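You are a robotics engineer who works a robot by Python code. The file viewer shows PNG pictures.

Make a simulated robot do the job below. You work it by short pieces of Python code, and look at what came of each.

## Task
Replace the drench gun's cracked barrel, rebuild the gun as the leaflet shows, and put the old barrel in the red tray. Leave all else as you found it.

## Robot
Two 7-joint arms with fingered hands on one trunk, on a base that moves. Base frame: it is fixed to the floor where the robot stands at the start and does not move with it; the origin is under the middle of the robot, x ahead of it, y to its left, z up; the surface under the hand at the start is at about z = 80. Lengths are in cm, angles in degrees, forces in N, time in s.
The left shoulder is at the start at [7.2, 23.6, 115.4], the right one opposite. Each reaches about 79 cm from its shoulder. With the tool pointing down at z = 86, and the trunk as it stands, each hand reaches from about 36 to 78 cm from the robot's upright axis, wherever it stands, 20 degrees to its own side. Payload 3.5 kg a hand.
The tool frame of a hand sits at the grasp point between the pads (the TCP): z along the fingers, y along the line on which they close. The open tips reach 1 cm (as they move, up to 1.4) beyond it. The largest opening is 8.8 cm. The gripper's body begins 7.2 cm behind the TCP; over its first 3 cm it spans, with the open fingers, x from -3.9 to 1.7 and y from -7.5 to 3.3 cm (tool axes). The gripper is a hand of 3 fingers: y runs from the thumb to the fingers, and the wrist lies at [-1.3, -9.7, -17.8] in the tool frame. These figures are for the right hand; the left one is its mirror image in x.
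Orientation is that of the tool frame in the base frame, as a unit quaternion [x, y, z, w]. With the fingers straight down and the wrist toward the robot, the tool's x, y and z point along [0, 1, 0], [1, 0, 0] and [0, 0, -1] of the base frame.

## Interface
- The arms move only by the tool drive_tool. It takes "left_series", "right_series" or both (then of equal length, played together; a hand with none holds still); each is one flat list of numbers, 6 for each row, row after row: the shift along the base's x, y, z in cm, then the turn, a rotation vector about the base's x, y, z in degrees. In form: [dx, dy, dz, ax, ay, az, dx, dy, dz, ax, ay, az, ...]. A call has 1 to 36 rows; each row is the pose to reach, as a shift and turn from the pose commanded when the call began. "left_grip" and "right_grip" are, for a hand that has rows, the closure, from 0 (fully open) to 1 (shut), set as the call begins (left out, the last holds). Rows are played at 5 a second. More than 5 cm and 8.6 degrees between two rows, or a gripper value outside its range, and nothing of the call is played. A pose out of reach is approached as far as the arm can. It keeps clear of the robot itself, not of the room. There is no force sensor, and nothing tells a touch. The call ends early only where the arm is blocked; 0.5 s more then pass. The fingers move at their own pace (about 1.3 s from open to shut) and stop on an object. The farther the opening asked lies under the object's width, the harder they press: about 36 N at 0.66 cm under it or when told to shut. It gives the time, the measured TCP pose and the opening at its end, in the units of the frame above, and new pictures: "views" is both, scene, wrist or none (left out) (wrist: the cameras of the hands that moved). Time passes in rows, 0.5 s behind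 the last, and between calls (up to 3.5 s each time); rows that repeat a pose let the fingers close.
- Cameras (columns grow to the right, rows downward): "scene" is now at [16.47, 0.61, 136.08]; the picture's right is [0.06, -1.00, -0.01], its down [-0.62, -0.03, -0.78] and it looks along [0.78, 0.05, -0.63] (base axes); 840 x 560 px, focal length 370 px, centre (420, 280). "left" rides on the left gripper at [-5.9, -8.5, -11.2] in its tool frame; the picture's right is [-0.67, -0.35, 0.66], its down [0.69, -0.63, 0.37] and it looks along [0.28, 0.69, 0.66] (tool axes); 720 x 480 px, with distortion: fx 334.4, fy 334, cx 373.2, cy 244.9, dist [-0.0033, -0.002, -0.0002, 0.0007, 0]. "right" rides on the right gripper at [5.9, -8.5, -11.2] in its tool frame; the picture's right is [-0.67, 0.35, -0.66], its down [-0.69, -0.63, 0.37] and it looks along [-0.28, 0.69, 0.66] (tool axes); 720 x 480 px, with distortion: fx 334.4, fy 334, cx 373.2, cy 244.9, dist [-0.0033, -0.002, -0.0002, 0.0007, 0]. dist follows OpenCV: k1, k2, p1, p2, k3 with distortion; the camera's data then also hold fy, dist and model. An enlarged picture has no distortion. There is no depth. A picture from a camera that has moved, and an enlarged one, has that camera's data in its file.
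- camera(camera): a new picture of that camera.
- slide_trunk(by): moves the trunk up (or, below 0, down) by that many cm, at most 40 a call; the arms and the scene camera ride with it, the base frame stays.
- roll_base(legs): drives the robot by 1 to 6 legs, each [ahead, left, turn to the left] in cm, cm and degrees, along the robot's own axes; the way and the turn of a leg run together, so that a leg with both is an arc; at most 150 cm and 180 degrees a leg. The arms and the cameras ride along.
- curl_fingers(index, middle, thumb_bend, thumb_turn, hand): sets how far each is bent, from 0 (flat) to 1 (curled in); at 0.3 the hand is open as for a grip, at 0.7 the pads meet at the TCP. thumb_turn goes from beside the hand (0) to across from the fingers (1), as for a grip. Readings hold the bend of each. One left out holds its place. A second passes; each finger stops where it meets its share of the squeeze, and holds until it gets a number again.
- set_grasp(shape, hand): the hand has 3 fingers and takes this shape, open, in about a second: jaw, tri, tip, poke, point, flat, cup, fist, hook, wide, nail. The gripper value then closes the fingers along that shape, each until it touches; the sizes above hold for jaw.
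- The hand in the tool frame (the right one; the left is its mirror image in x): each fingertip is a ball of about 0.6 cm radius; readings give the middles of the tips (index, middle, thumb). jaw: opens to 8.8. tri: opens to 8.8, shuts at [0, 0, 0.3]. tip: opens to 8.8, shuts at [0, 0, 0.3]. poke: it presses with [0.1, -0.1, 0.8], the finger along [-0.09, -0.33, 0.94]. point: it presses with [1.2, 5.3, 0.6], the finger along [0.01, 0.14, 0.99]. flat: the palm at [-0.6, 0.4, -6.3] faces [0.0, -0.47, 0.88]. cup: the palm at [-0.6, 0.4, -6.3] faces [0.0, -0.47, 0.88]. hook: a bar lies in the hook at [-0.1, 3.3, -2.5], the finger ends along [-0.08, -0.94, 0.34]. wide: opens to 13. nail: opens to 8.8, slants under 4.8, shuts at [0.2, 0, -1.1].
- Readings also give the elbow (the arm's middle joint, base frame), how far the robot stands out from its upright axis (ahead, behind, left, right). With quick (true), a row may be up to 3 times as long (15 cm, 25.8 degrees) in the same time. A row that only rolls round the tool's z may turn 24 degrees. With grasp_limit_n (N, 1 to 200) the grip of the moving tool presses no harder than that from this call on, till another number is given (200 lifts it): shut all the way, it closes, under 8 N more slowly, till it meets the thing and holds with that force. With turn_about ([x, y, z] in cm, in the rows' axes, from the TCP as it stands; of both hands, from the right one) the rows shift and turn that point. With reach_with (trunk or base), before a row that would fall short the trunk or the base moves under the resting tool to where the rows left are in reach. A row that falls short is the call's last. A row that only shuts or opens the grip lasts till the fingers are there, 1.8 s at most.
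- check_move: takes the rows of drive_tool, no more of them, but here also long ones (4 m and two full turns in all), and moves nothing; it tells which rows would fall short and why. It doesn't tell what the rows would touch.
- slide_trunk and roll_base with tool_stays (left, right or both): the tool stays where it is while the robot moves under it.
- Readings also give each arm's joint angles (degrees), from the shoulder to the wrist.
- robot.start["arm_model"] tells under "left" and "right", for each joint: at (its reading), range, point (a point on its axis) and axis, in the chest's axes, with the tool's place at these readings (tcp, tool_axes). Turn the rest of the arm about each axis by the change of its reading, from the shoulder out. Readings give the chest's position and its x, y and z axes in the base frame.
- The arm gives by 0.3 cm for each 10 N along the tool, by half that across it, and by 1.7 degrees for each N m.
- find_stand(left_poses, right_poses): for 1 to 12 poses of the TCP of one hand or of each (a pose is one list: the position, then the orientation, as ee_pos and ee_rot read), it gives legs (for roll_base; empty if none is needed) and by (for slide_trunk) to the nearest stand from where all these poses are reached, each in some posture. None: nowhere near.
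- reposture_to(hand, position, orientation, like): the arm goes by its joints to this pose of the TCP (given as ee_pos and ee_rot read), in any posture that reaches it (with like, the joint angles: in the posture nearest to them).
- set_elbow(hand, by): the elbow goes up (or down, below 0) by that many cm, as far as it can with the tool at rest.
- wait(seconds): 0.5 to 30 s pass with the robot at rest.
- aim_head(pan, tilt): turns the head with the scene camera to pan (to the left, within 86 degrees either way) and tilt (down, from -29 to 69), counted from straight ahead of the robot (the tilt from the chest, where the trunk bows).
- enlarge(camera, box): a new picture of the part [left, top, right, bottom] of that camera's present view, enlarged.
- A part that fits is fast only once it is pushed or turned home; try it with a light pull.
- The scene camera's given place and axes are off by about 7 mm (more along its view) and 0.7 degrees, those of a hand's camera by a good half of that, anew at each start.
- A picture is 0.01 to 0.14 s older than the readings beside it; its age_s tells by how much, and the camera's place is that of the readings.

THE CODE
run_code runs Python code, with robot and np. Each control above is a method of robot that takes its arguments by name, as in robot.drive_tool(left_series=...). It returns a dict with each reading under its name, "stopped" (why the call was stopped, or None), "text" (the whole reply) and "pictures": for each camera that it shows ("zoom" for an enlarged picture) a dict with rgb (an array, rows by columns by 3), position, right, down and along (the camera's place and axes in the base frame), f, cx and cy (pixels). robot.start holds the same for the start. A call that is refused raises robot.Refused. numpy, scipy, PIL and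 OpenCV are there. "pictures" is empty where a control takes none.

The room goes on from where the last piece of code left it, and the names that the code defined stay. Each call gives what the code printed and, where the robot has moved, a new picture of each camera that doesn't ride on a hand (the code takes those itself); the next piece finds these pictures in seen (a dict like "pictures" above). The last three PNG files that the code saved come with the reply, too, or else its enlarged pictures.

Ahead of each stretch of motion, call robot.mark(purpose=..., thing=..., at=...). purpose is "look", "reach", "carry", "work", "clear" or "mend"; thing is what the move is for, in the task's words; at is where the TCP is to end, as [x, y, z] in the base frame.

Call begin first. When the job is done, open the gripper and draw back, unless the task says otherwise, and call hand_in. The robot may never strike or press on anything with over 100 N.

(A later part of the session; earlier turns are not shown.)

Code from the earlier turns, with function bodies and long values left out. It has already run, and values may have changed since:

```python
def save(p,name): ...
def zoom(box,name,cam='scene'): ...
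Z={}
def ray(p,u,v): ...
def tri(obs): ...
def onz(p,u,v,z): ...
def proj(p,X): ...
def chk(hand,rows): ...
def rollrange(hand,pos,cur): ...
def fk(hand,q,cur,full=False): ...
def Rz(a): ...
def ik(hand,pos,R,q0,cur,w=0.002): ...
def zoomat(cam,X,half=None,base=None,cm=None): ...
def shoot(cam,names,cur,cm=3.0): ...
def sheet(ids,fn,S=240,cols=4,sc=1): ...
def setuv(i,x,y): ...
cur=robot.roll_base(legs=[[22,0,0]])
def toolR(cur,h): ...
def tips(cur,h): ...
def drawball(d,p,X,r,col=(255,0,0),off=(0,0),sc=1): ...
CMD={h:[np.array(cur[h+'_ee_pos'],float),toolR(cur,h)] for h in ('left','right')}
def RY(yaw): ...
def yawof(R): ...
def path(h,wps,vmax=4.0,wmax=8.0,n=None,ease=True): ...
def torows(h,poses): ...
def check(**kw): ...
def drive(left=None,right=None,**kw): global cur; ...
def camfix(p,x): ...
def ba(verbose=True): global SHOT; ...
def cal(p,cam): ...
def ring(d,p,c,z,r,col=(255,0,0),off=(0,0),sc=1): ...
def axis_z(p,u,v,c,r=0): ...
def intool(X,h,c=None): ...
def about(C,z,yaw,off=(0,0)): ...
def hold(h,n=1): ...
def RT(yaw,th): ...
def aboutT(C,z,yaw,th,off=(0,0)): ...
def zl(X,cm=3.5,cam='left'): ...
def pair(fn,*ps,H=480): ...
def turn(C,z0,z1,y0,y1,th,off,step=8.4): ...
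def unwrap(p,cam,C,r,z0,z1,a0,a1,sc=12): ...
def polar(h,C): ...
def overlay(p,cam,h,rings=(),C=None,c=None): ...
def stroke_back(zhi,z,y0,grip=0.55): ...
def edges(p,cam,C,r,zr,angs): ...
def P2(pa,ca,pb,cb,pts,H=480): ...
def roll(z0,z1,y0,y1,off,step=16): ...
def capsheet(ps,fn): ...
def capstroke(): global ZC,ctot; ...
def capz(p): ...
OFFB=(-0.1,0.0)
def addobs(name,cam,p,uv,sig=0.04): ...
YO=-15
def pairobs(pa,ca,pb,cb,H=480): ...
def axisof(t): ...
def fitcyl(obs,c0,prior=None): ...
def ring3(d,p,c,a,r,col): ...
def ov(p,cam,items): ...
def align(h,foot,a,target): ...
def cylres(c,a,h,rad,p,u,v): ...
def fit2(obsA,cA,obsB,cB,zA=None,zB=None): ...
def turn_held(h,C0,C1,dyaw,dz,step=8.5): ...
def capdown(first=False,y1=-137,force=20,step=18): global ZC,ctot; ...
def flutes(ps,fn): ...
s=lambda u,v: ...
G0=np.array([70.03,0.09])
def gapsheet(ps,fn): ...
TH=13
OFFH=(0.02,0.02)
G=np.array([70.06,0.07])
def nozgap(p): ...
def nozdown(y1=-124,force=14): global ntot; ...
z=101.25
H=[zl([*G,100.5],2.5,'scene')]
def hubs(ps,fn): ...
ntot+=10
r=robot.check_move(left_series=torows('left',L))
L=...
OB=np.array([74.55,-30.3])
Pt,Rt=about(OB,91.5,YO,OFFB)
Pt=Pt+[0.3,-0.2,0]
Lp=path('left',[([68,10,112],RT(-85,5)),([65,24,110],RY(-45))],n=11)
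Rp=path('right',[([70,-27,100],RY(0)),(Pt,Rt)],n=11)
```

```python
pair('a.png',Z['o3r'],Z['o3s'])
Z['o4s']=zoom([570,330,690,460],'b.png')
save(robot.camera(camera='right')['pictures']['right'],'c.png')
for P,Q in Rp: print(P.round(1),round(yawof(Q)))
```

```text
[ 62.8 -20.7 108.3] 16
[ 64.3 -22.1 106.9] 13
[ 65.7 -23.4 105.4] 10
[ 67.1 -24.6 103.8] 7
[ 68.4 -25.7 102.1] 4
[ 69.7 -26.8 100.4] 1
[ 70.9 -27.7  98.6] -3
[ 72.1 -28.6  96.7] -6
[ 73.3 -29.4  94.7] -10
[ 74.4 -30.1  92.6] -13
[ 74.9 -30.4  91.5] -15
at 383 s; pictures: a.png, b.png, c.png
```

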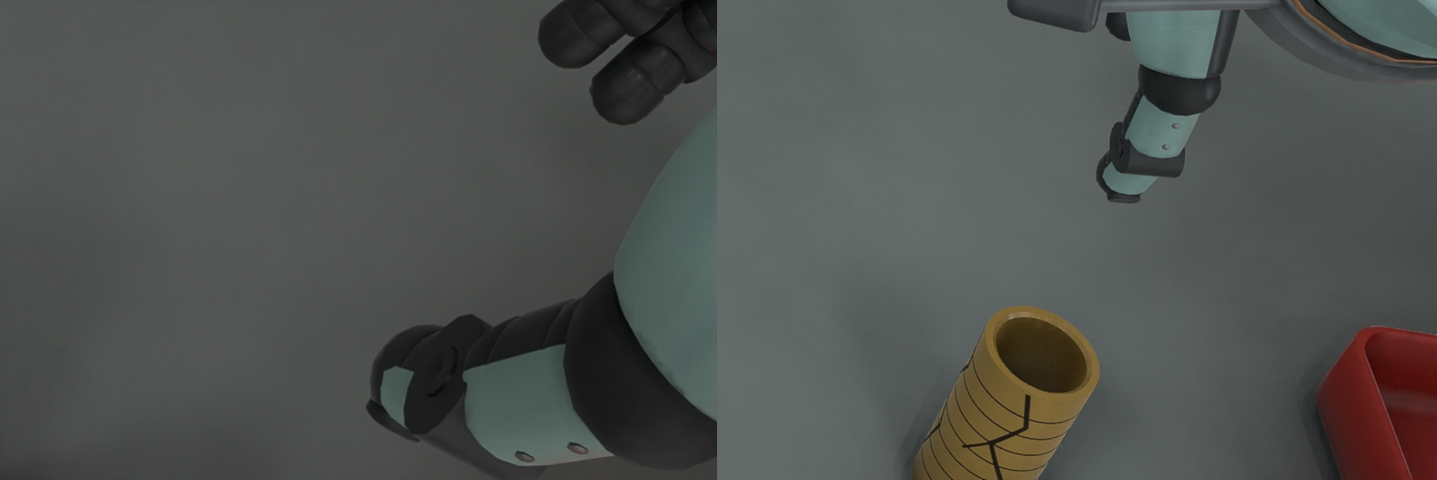

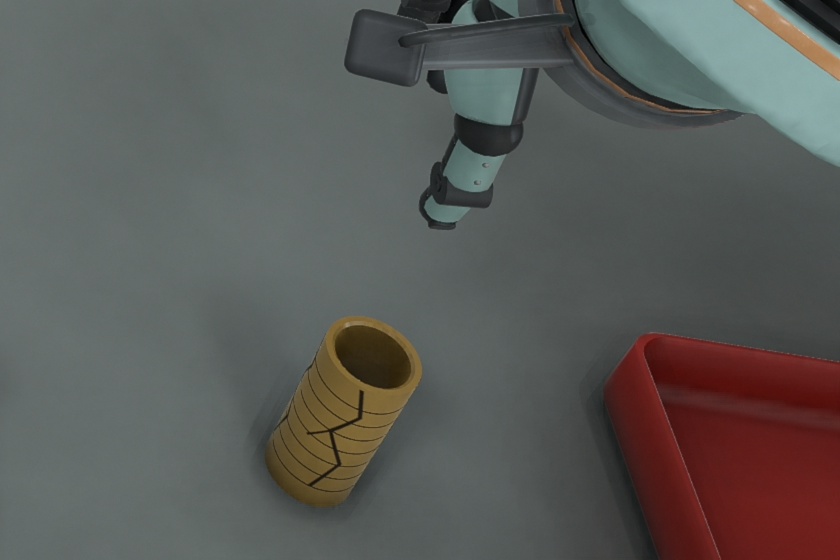

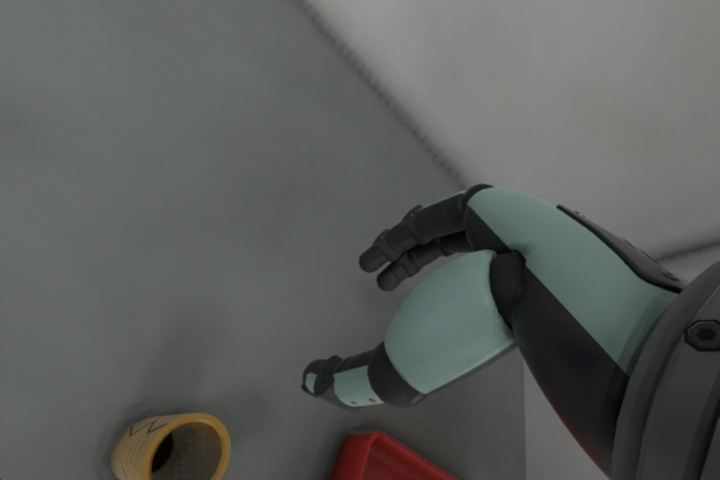

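```python
ps=cal(Z['o4s'],'scene'); pr=cal(robot.camera(camera='right')['pictures']['right'],'right')
print(onz(ps,373,354,87.25),onz(ps,307,468,79.95),onz(pr,183,457,87.25),tri([(ps,373,354),(pr,183,457)]))
pt=cal(Z['tray'],'scene')
TC=[onz(pt,u,v,82.4) for u,v in ((203,68),(645,136),(845,463),(313,370))]; print(TC,np.mean(TC,0))
print('bottom corners',onz(pt,170,122,79.95),onz(pt,765,503,79.95),onz(pt,280,412,79.95))
OB=onz(ps,373,354,87.25)[:2]
robot.mark(purpose='reach',thing="cracked barrel",at=[*OB,87])
Pt,Rt=about(OB,90.3,YO,OFFB); Pt=Pt+[0.3,-0.05,0]
Rp=path('right',[(Pt+[1.5,-0.5,1.0],Rt),(Pt,Rt)],vmax=3)
drive(right=Rp)
Z['o5r']=zl([*OB,86],4.5,'right'); Z['o5s']=zl([*OB,85],6,'scene'); pair('a.png',Z['o5r'],Z['o5s'])
```

```text
[ 68.27 -27.32  87.25] [ 68.09 -27.19  79.95] [ 68.08 -27.08  87.25] (array([ 68.05, -27.04,  87.62]), [0.07, 0.07])
[array([ 72.67, -40.33,  82.4 ]), array([ 70.27, -55.96,  82.4 ]), array([ 58.58, -54.02,  82.4 ]), array([ 60.88, -38.25,  82.4 ])] [ 65.6  -47.14  82.4 ]
bottom corners [ 71.69 -39.54  79.95] [ 58.18 -52.76  79.95] [ 60.47 -38.02  79.95]
right t 384.1 pos [68.38, -27.27, 90.23] yaw -14.9 err [-0.22  0.   -0.07] [ 0.2 -0.   0.1] w 5.05 tips [[0.53, 3.17, 0.36], [-0.92, 3.09, 0.33], [0.08, -3.21, 0.26]] q [70.7, 80.0, -75.1, 128.0, -161.3, 84.6, -113.2]
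at 384 s; pictures: scene, a.png
```

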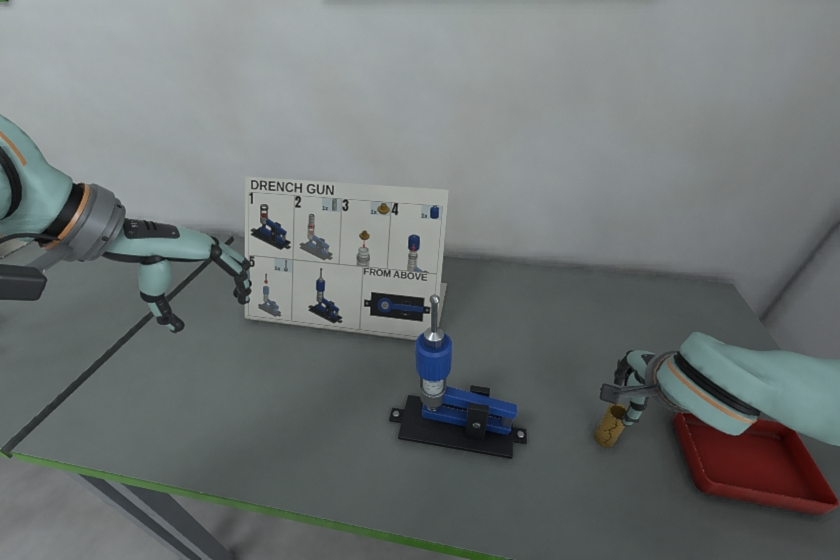

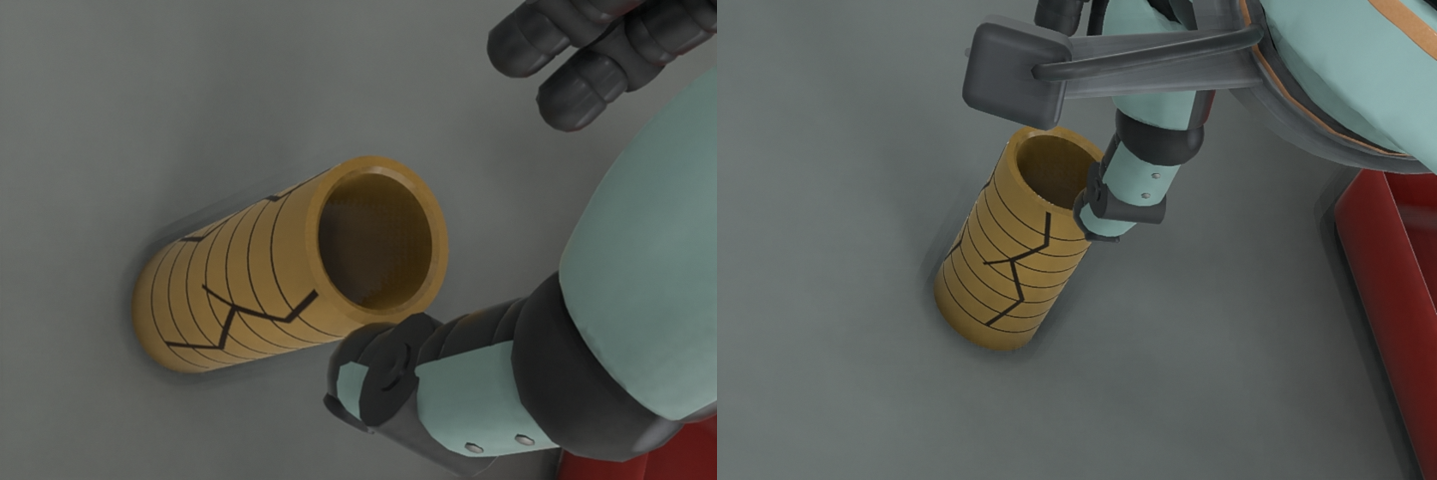

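```python
k=482/480
X=onz(cal(Z['o5r'],'right'),376*k,242*k,87.25); t=intool(X,'right'); print(X,t)
P=CMD['right'][0]+RY(YO)@np.array([t[0]+0.2,t[1],0]); P[2]=87.0
drive(right=path('right',[(P,RY(YO))],vmax=1.8),right_grip=0.5)
drive(right=hold('right'),right_grip=1.0,grasp_limit_n=10); polar('right',X)
pair('a.png',zl([*OB,85],4.5,'right'),zl([*OB,85],6,'scene'))
```

```text
[ 68.12 -27.2   87.25] [-0.01 -0.27  2.98]
right t 385.2 pos [68.12, -26.82, 87.14] yaw -14.9 err [-0.26  0.2   0.14] [0.  0.  0.1] w 4.28 tips [[0.56, 2.78, 0.26], [-0.87, 2.82, 0.27], [-0.08, -2.7, 0.28]] q [79.7, 78.1, -91.2, 126.9, -164.1, 78.5, -102.8]
right t 386.5 pos [68.26, -26.95, 86.97] yaw -14.9 err [-0.12  0.07 -0.03] [0.  0.  0.1] w 2.36 tips [[0.46, 1.6, 0.35], [-0.92, 1.73, 0.29], [0.0, -2.0, 0.3]] q [79.5, 78.1, -91.1, 126.7, -164.0, 78.3, -102.9]
  tips r [1.83 1.91 1.95] ang [ 24. -20. 172.] z [86.62 86.68 86.67]
at 386 s; pictures: scene, a.png
```

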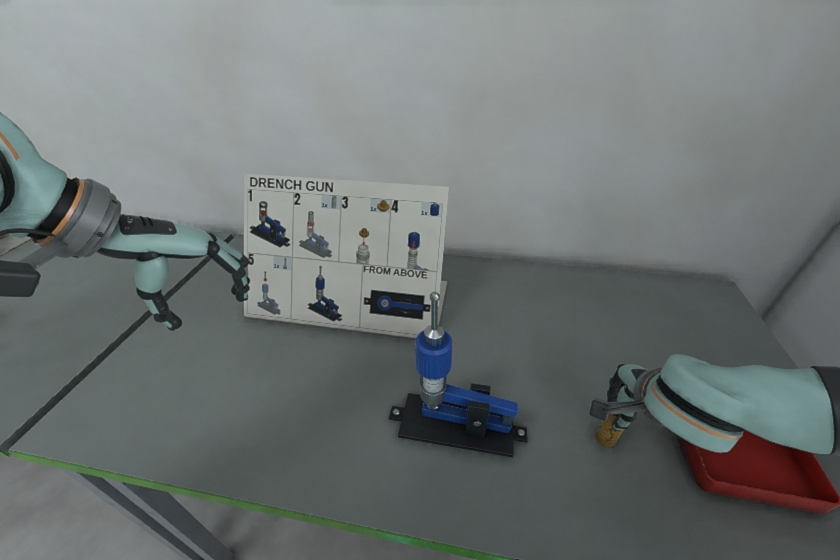

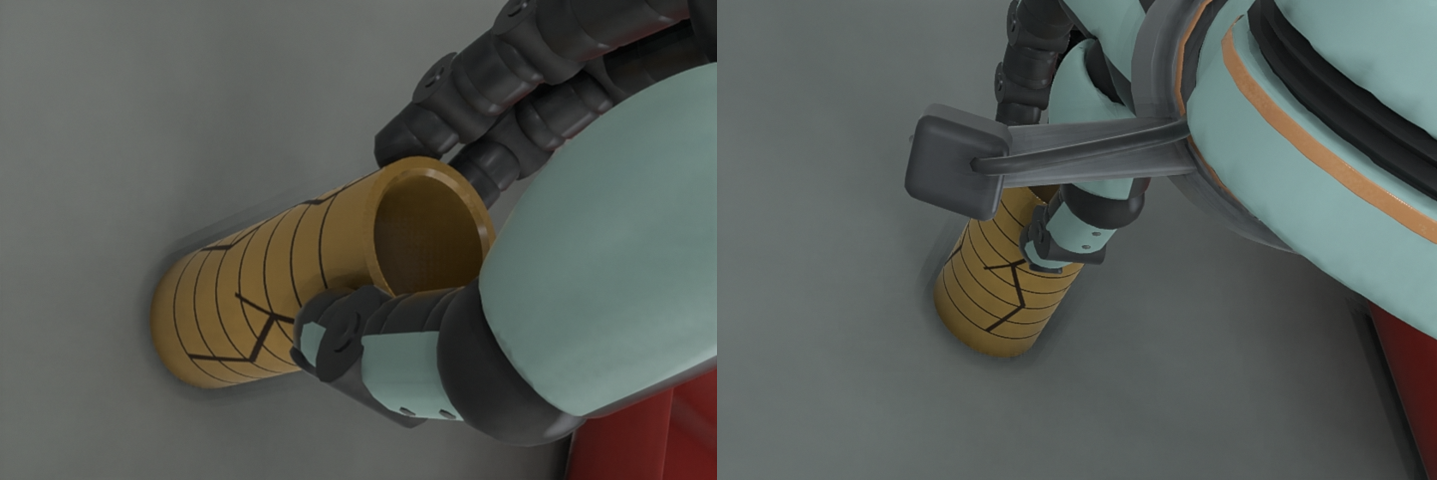

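```python
TP=np.array([65.9,-46.8])
robot.mark(purpose='carry',thing="cracked barrel",at=[*TP,87.3])
P=CMD['right'][0].copy()
Rp=path('right',[(P+[0,-0.5,3.5],RY(YO)),([67.3,-36,93],RY(-16)),([*(TP+[0.1,1.0]),91.5],RY(-18)),([*TP,88.3],RY(-18))],vmax=3.5)
Rp+=[(np.array([*TP,87.7]),RY(-18)),(np.array([*TP,87.3]),RY(-18))]
r=robot.check_move(right_series=torows('right',Rp)); print(r['text'])
if 'right hand would fall short' not in r:
    drive(right=Rp)
    pair('a.png',zl([*TP,83],6,'right'),zl([*TP,83],7,'scene'))
```

```text
every row is in reach
right fingertips at the last pose, as now bent (base frame): [[67.3, -46.8, 87.0], [67.0, -48.1, 87.1], [63.8, -46.1, 87.1]]
right t 389.0 pos [65.83, -46.65, 87.46] yaw -17.8 err [-0.07  0.15  0.16] [0.1 0.1 0.2] w 2.05 tips [[0.53, 1.51, 0.31], [-0.98, 1.78, 0.45], [0.05, -1.82, 0.28]] q [69.3, 103.8, -91.0, 116.0, -144.7, 42.1, -114.0]
at 389 s; pictures: scene, a.png
```

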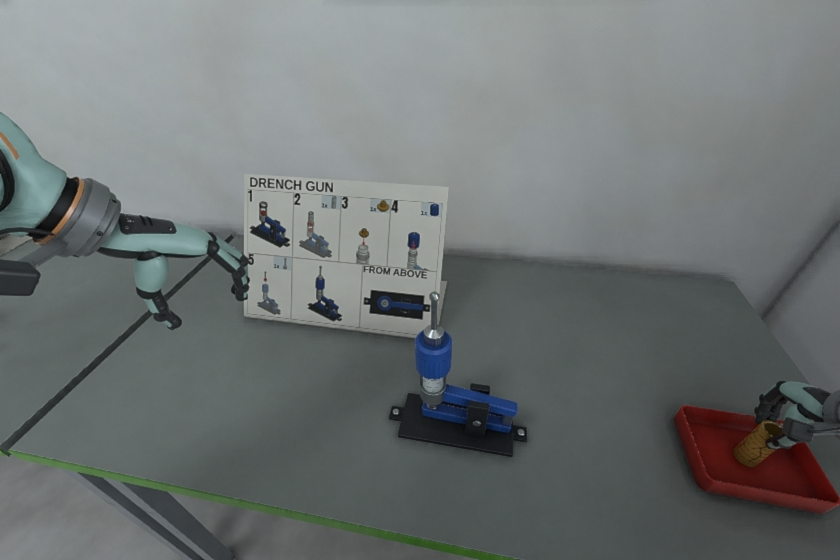

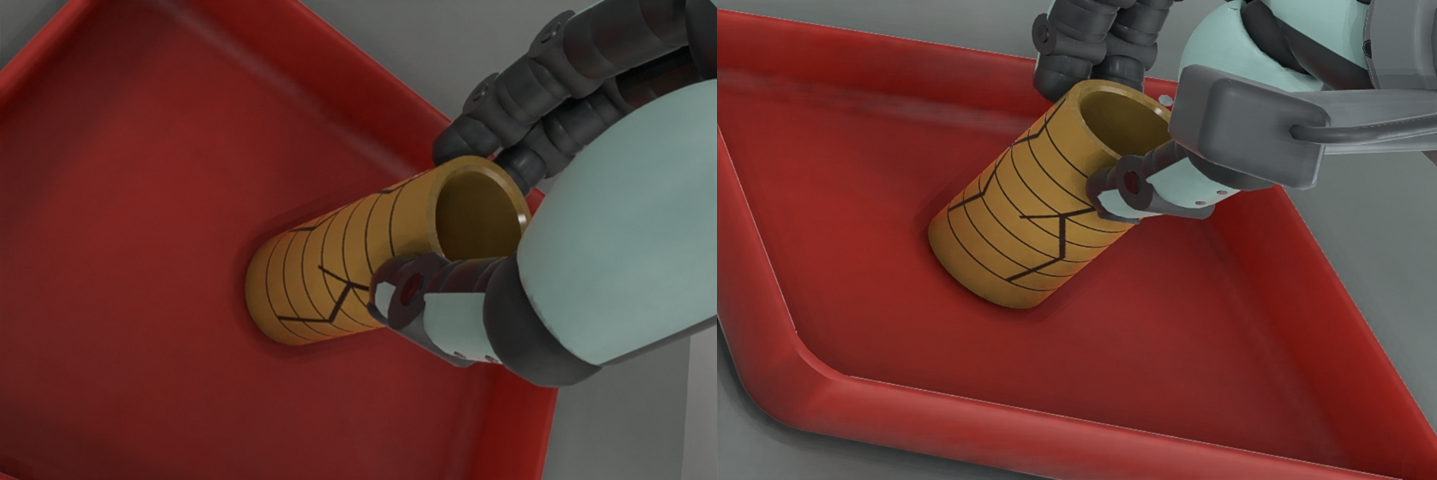

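```python
robot.mark(purpose='clear',thing="cracked barrel",at=[63,-36,106])
Rp=hold('right',3)+path('right',[([*TP,93],RY(-18)),([63,-36,106],RY(-10))],vmax=3.5)
check(right=Rp)
drive(right=Rp,right_grip=0.2)
Z['tray2']=zoom([660,390,840,530],'a.png')
Z['fin2']=zoom([370,285,540,465],'b.png')
pair('c.png',Z['tray'],Z['tray2'])
print(cur['left_gripper_width'],cur['right_gripper_width'])
```

```text
['every row is in reach']
right t 392.8 pos [62.73, -35.91, 106.1] yaw -10.0 err [-0.27  0.09  0.1 ] [0.  0.2 0. ] w 6.95 tips [[0.51, 4.04, 0.44], [-0.99, 4.1, 0.29], [0.01, -4.13, 0.19]] q [85.8, 113.4, -67.8, 134.2, -121.6, 74.8, -141.0]
5.18 6.95
at 393 s; pictures: scene, a.png, b.png, c.png
```

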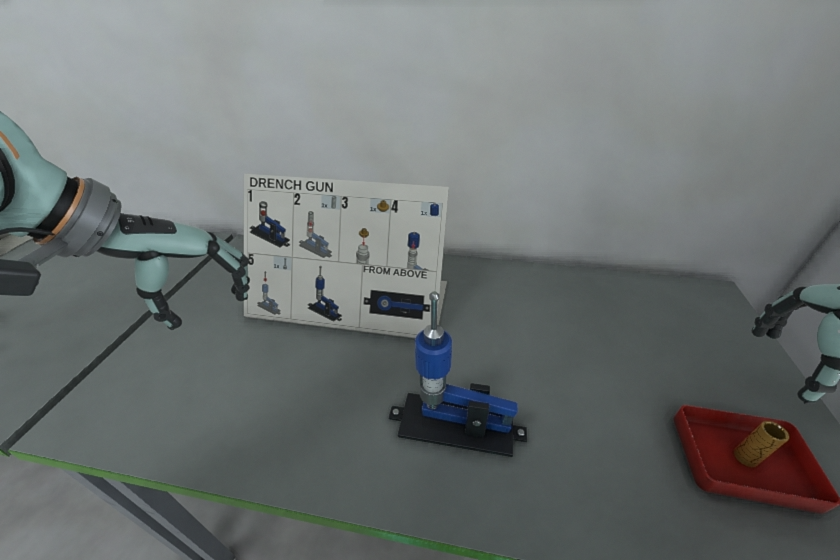

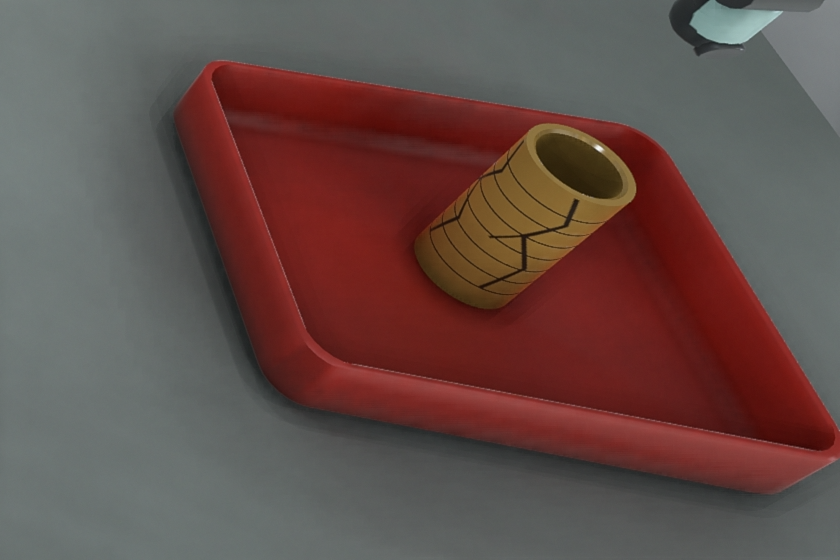

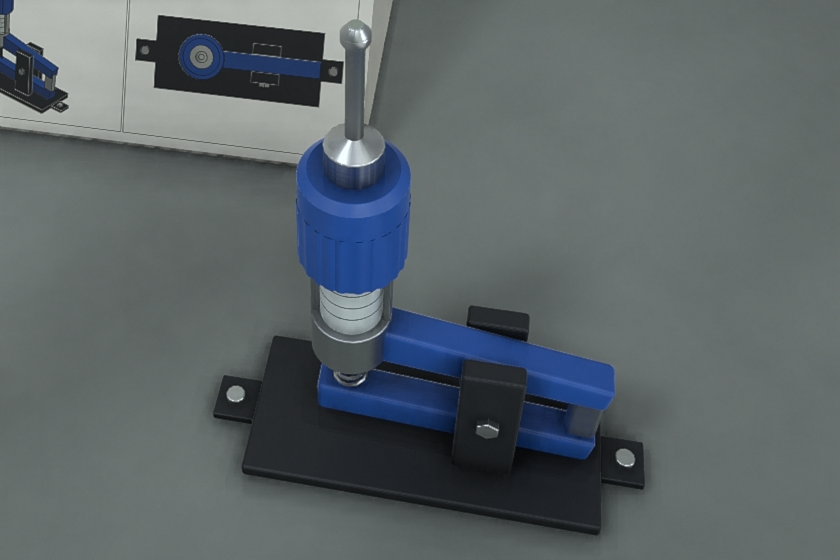

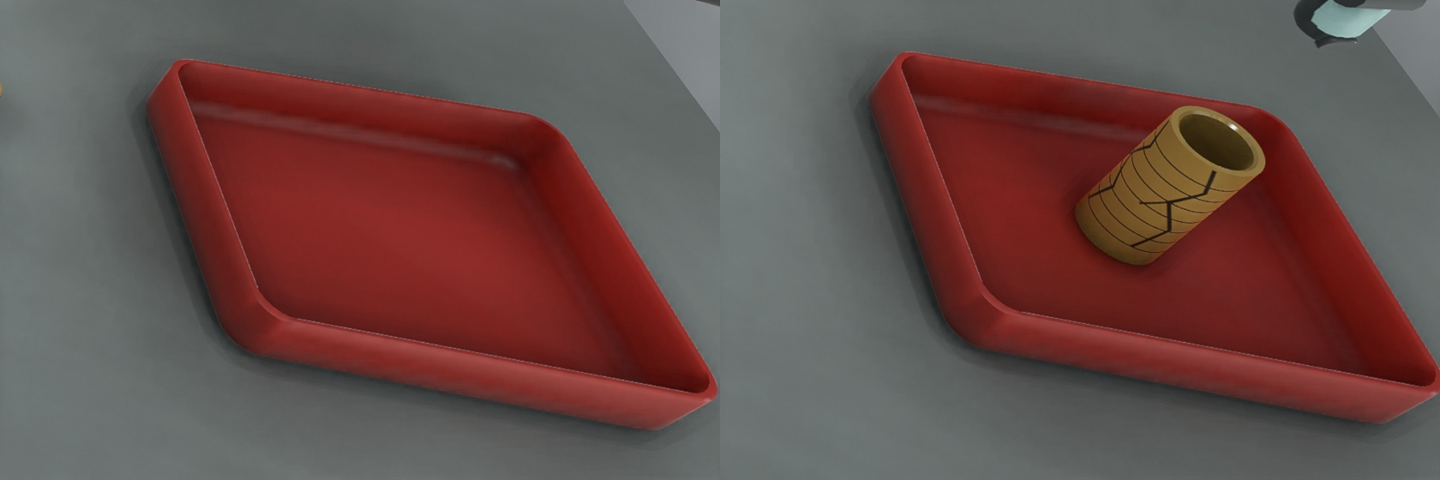

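Request:
hand_in()

```text
Handed in.
```

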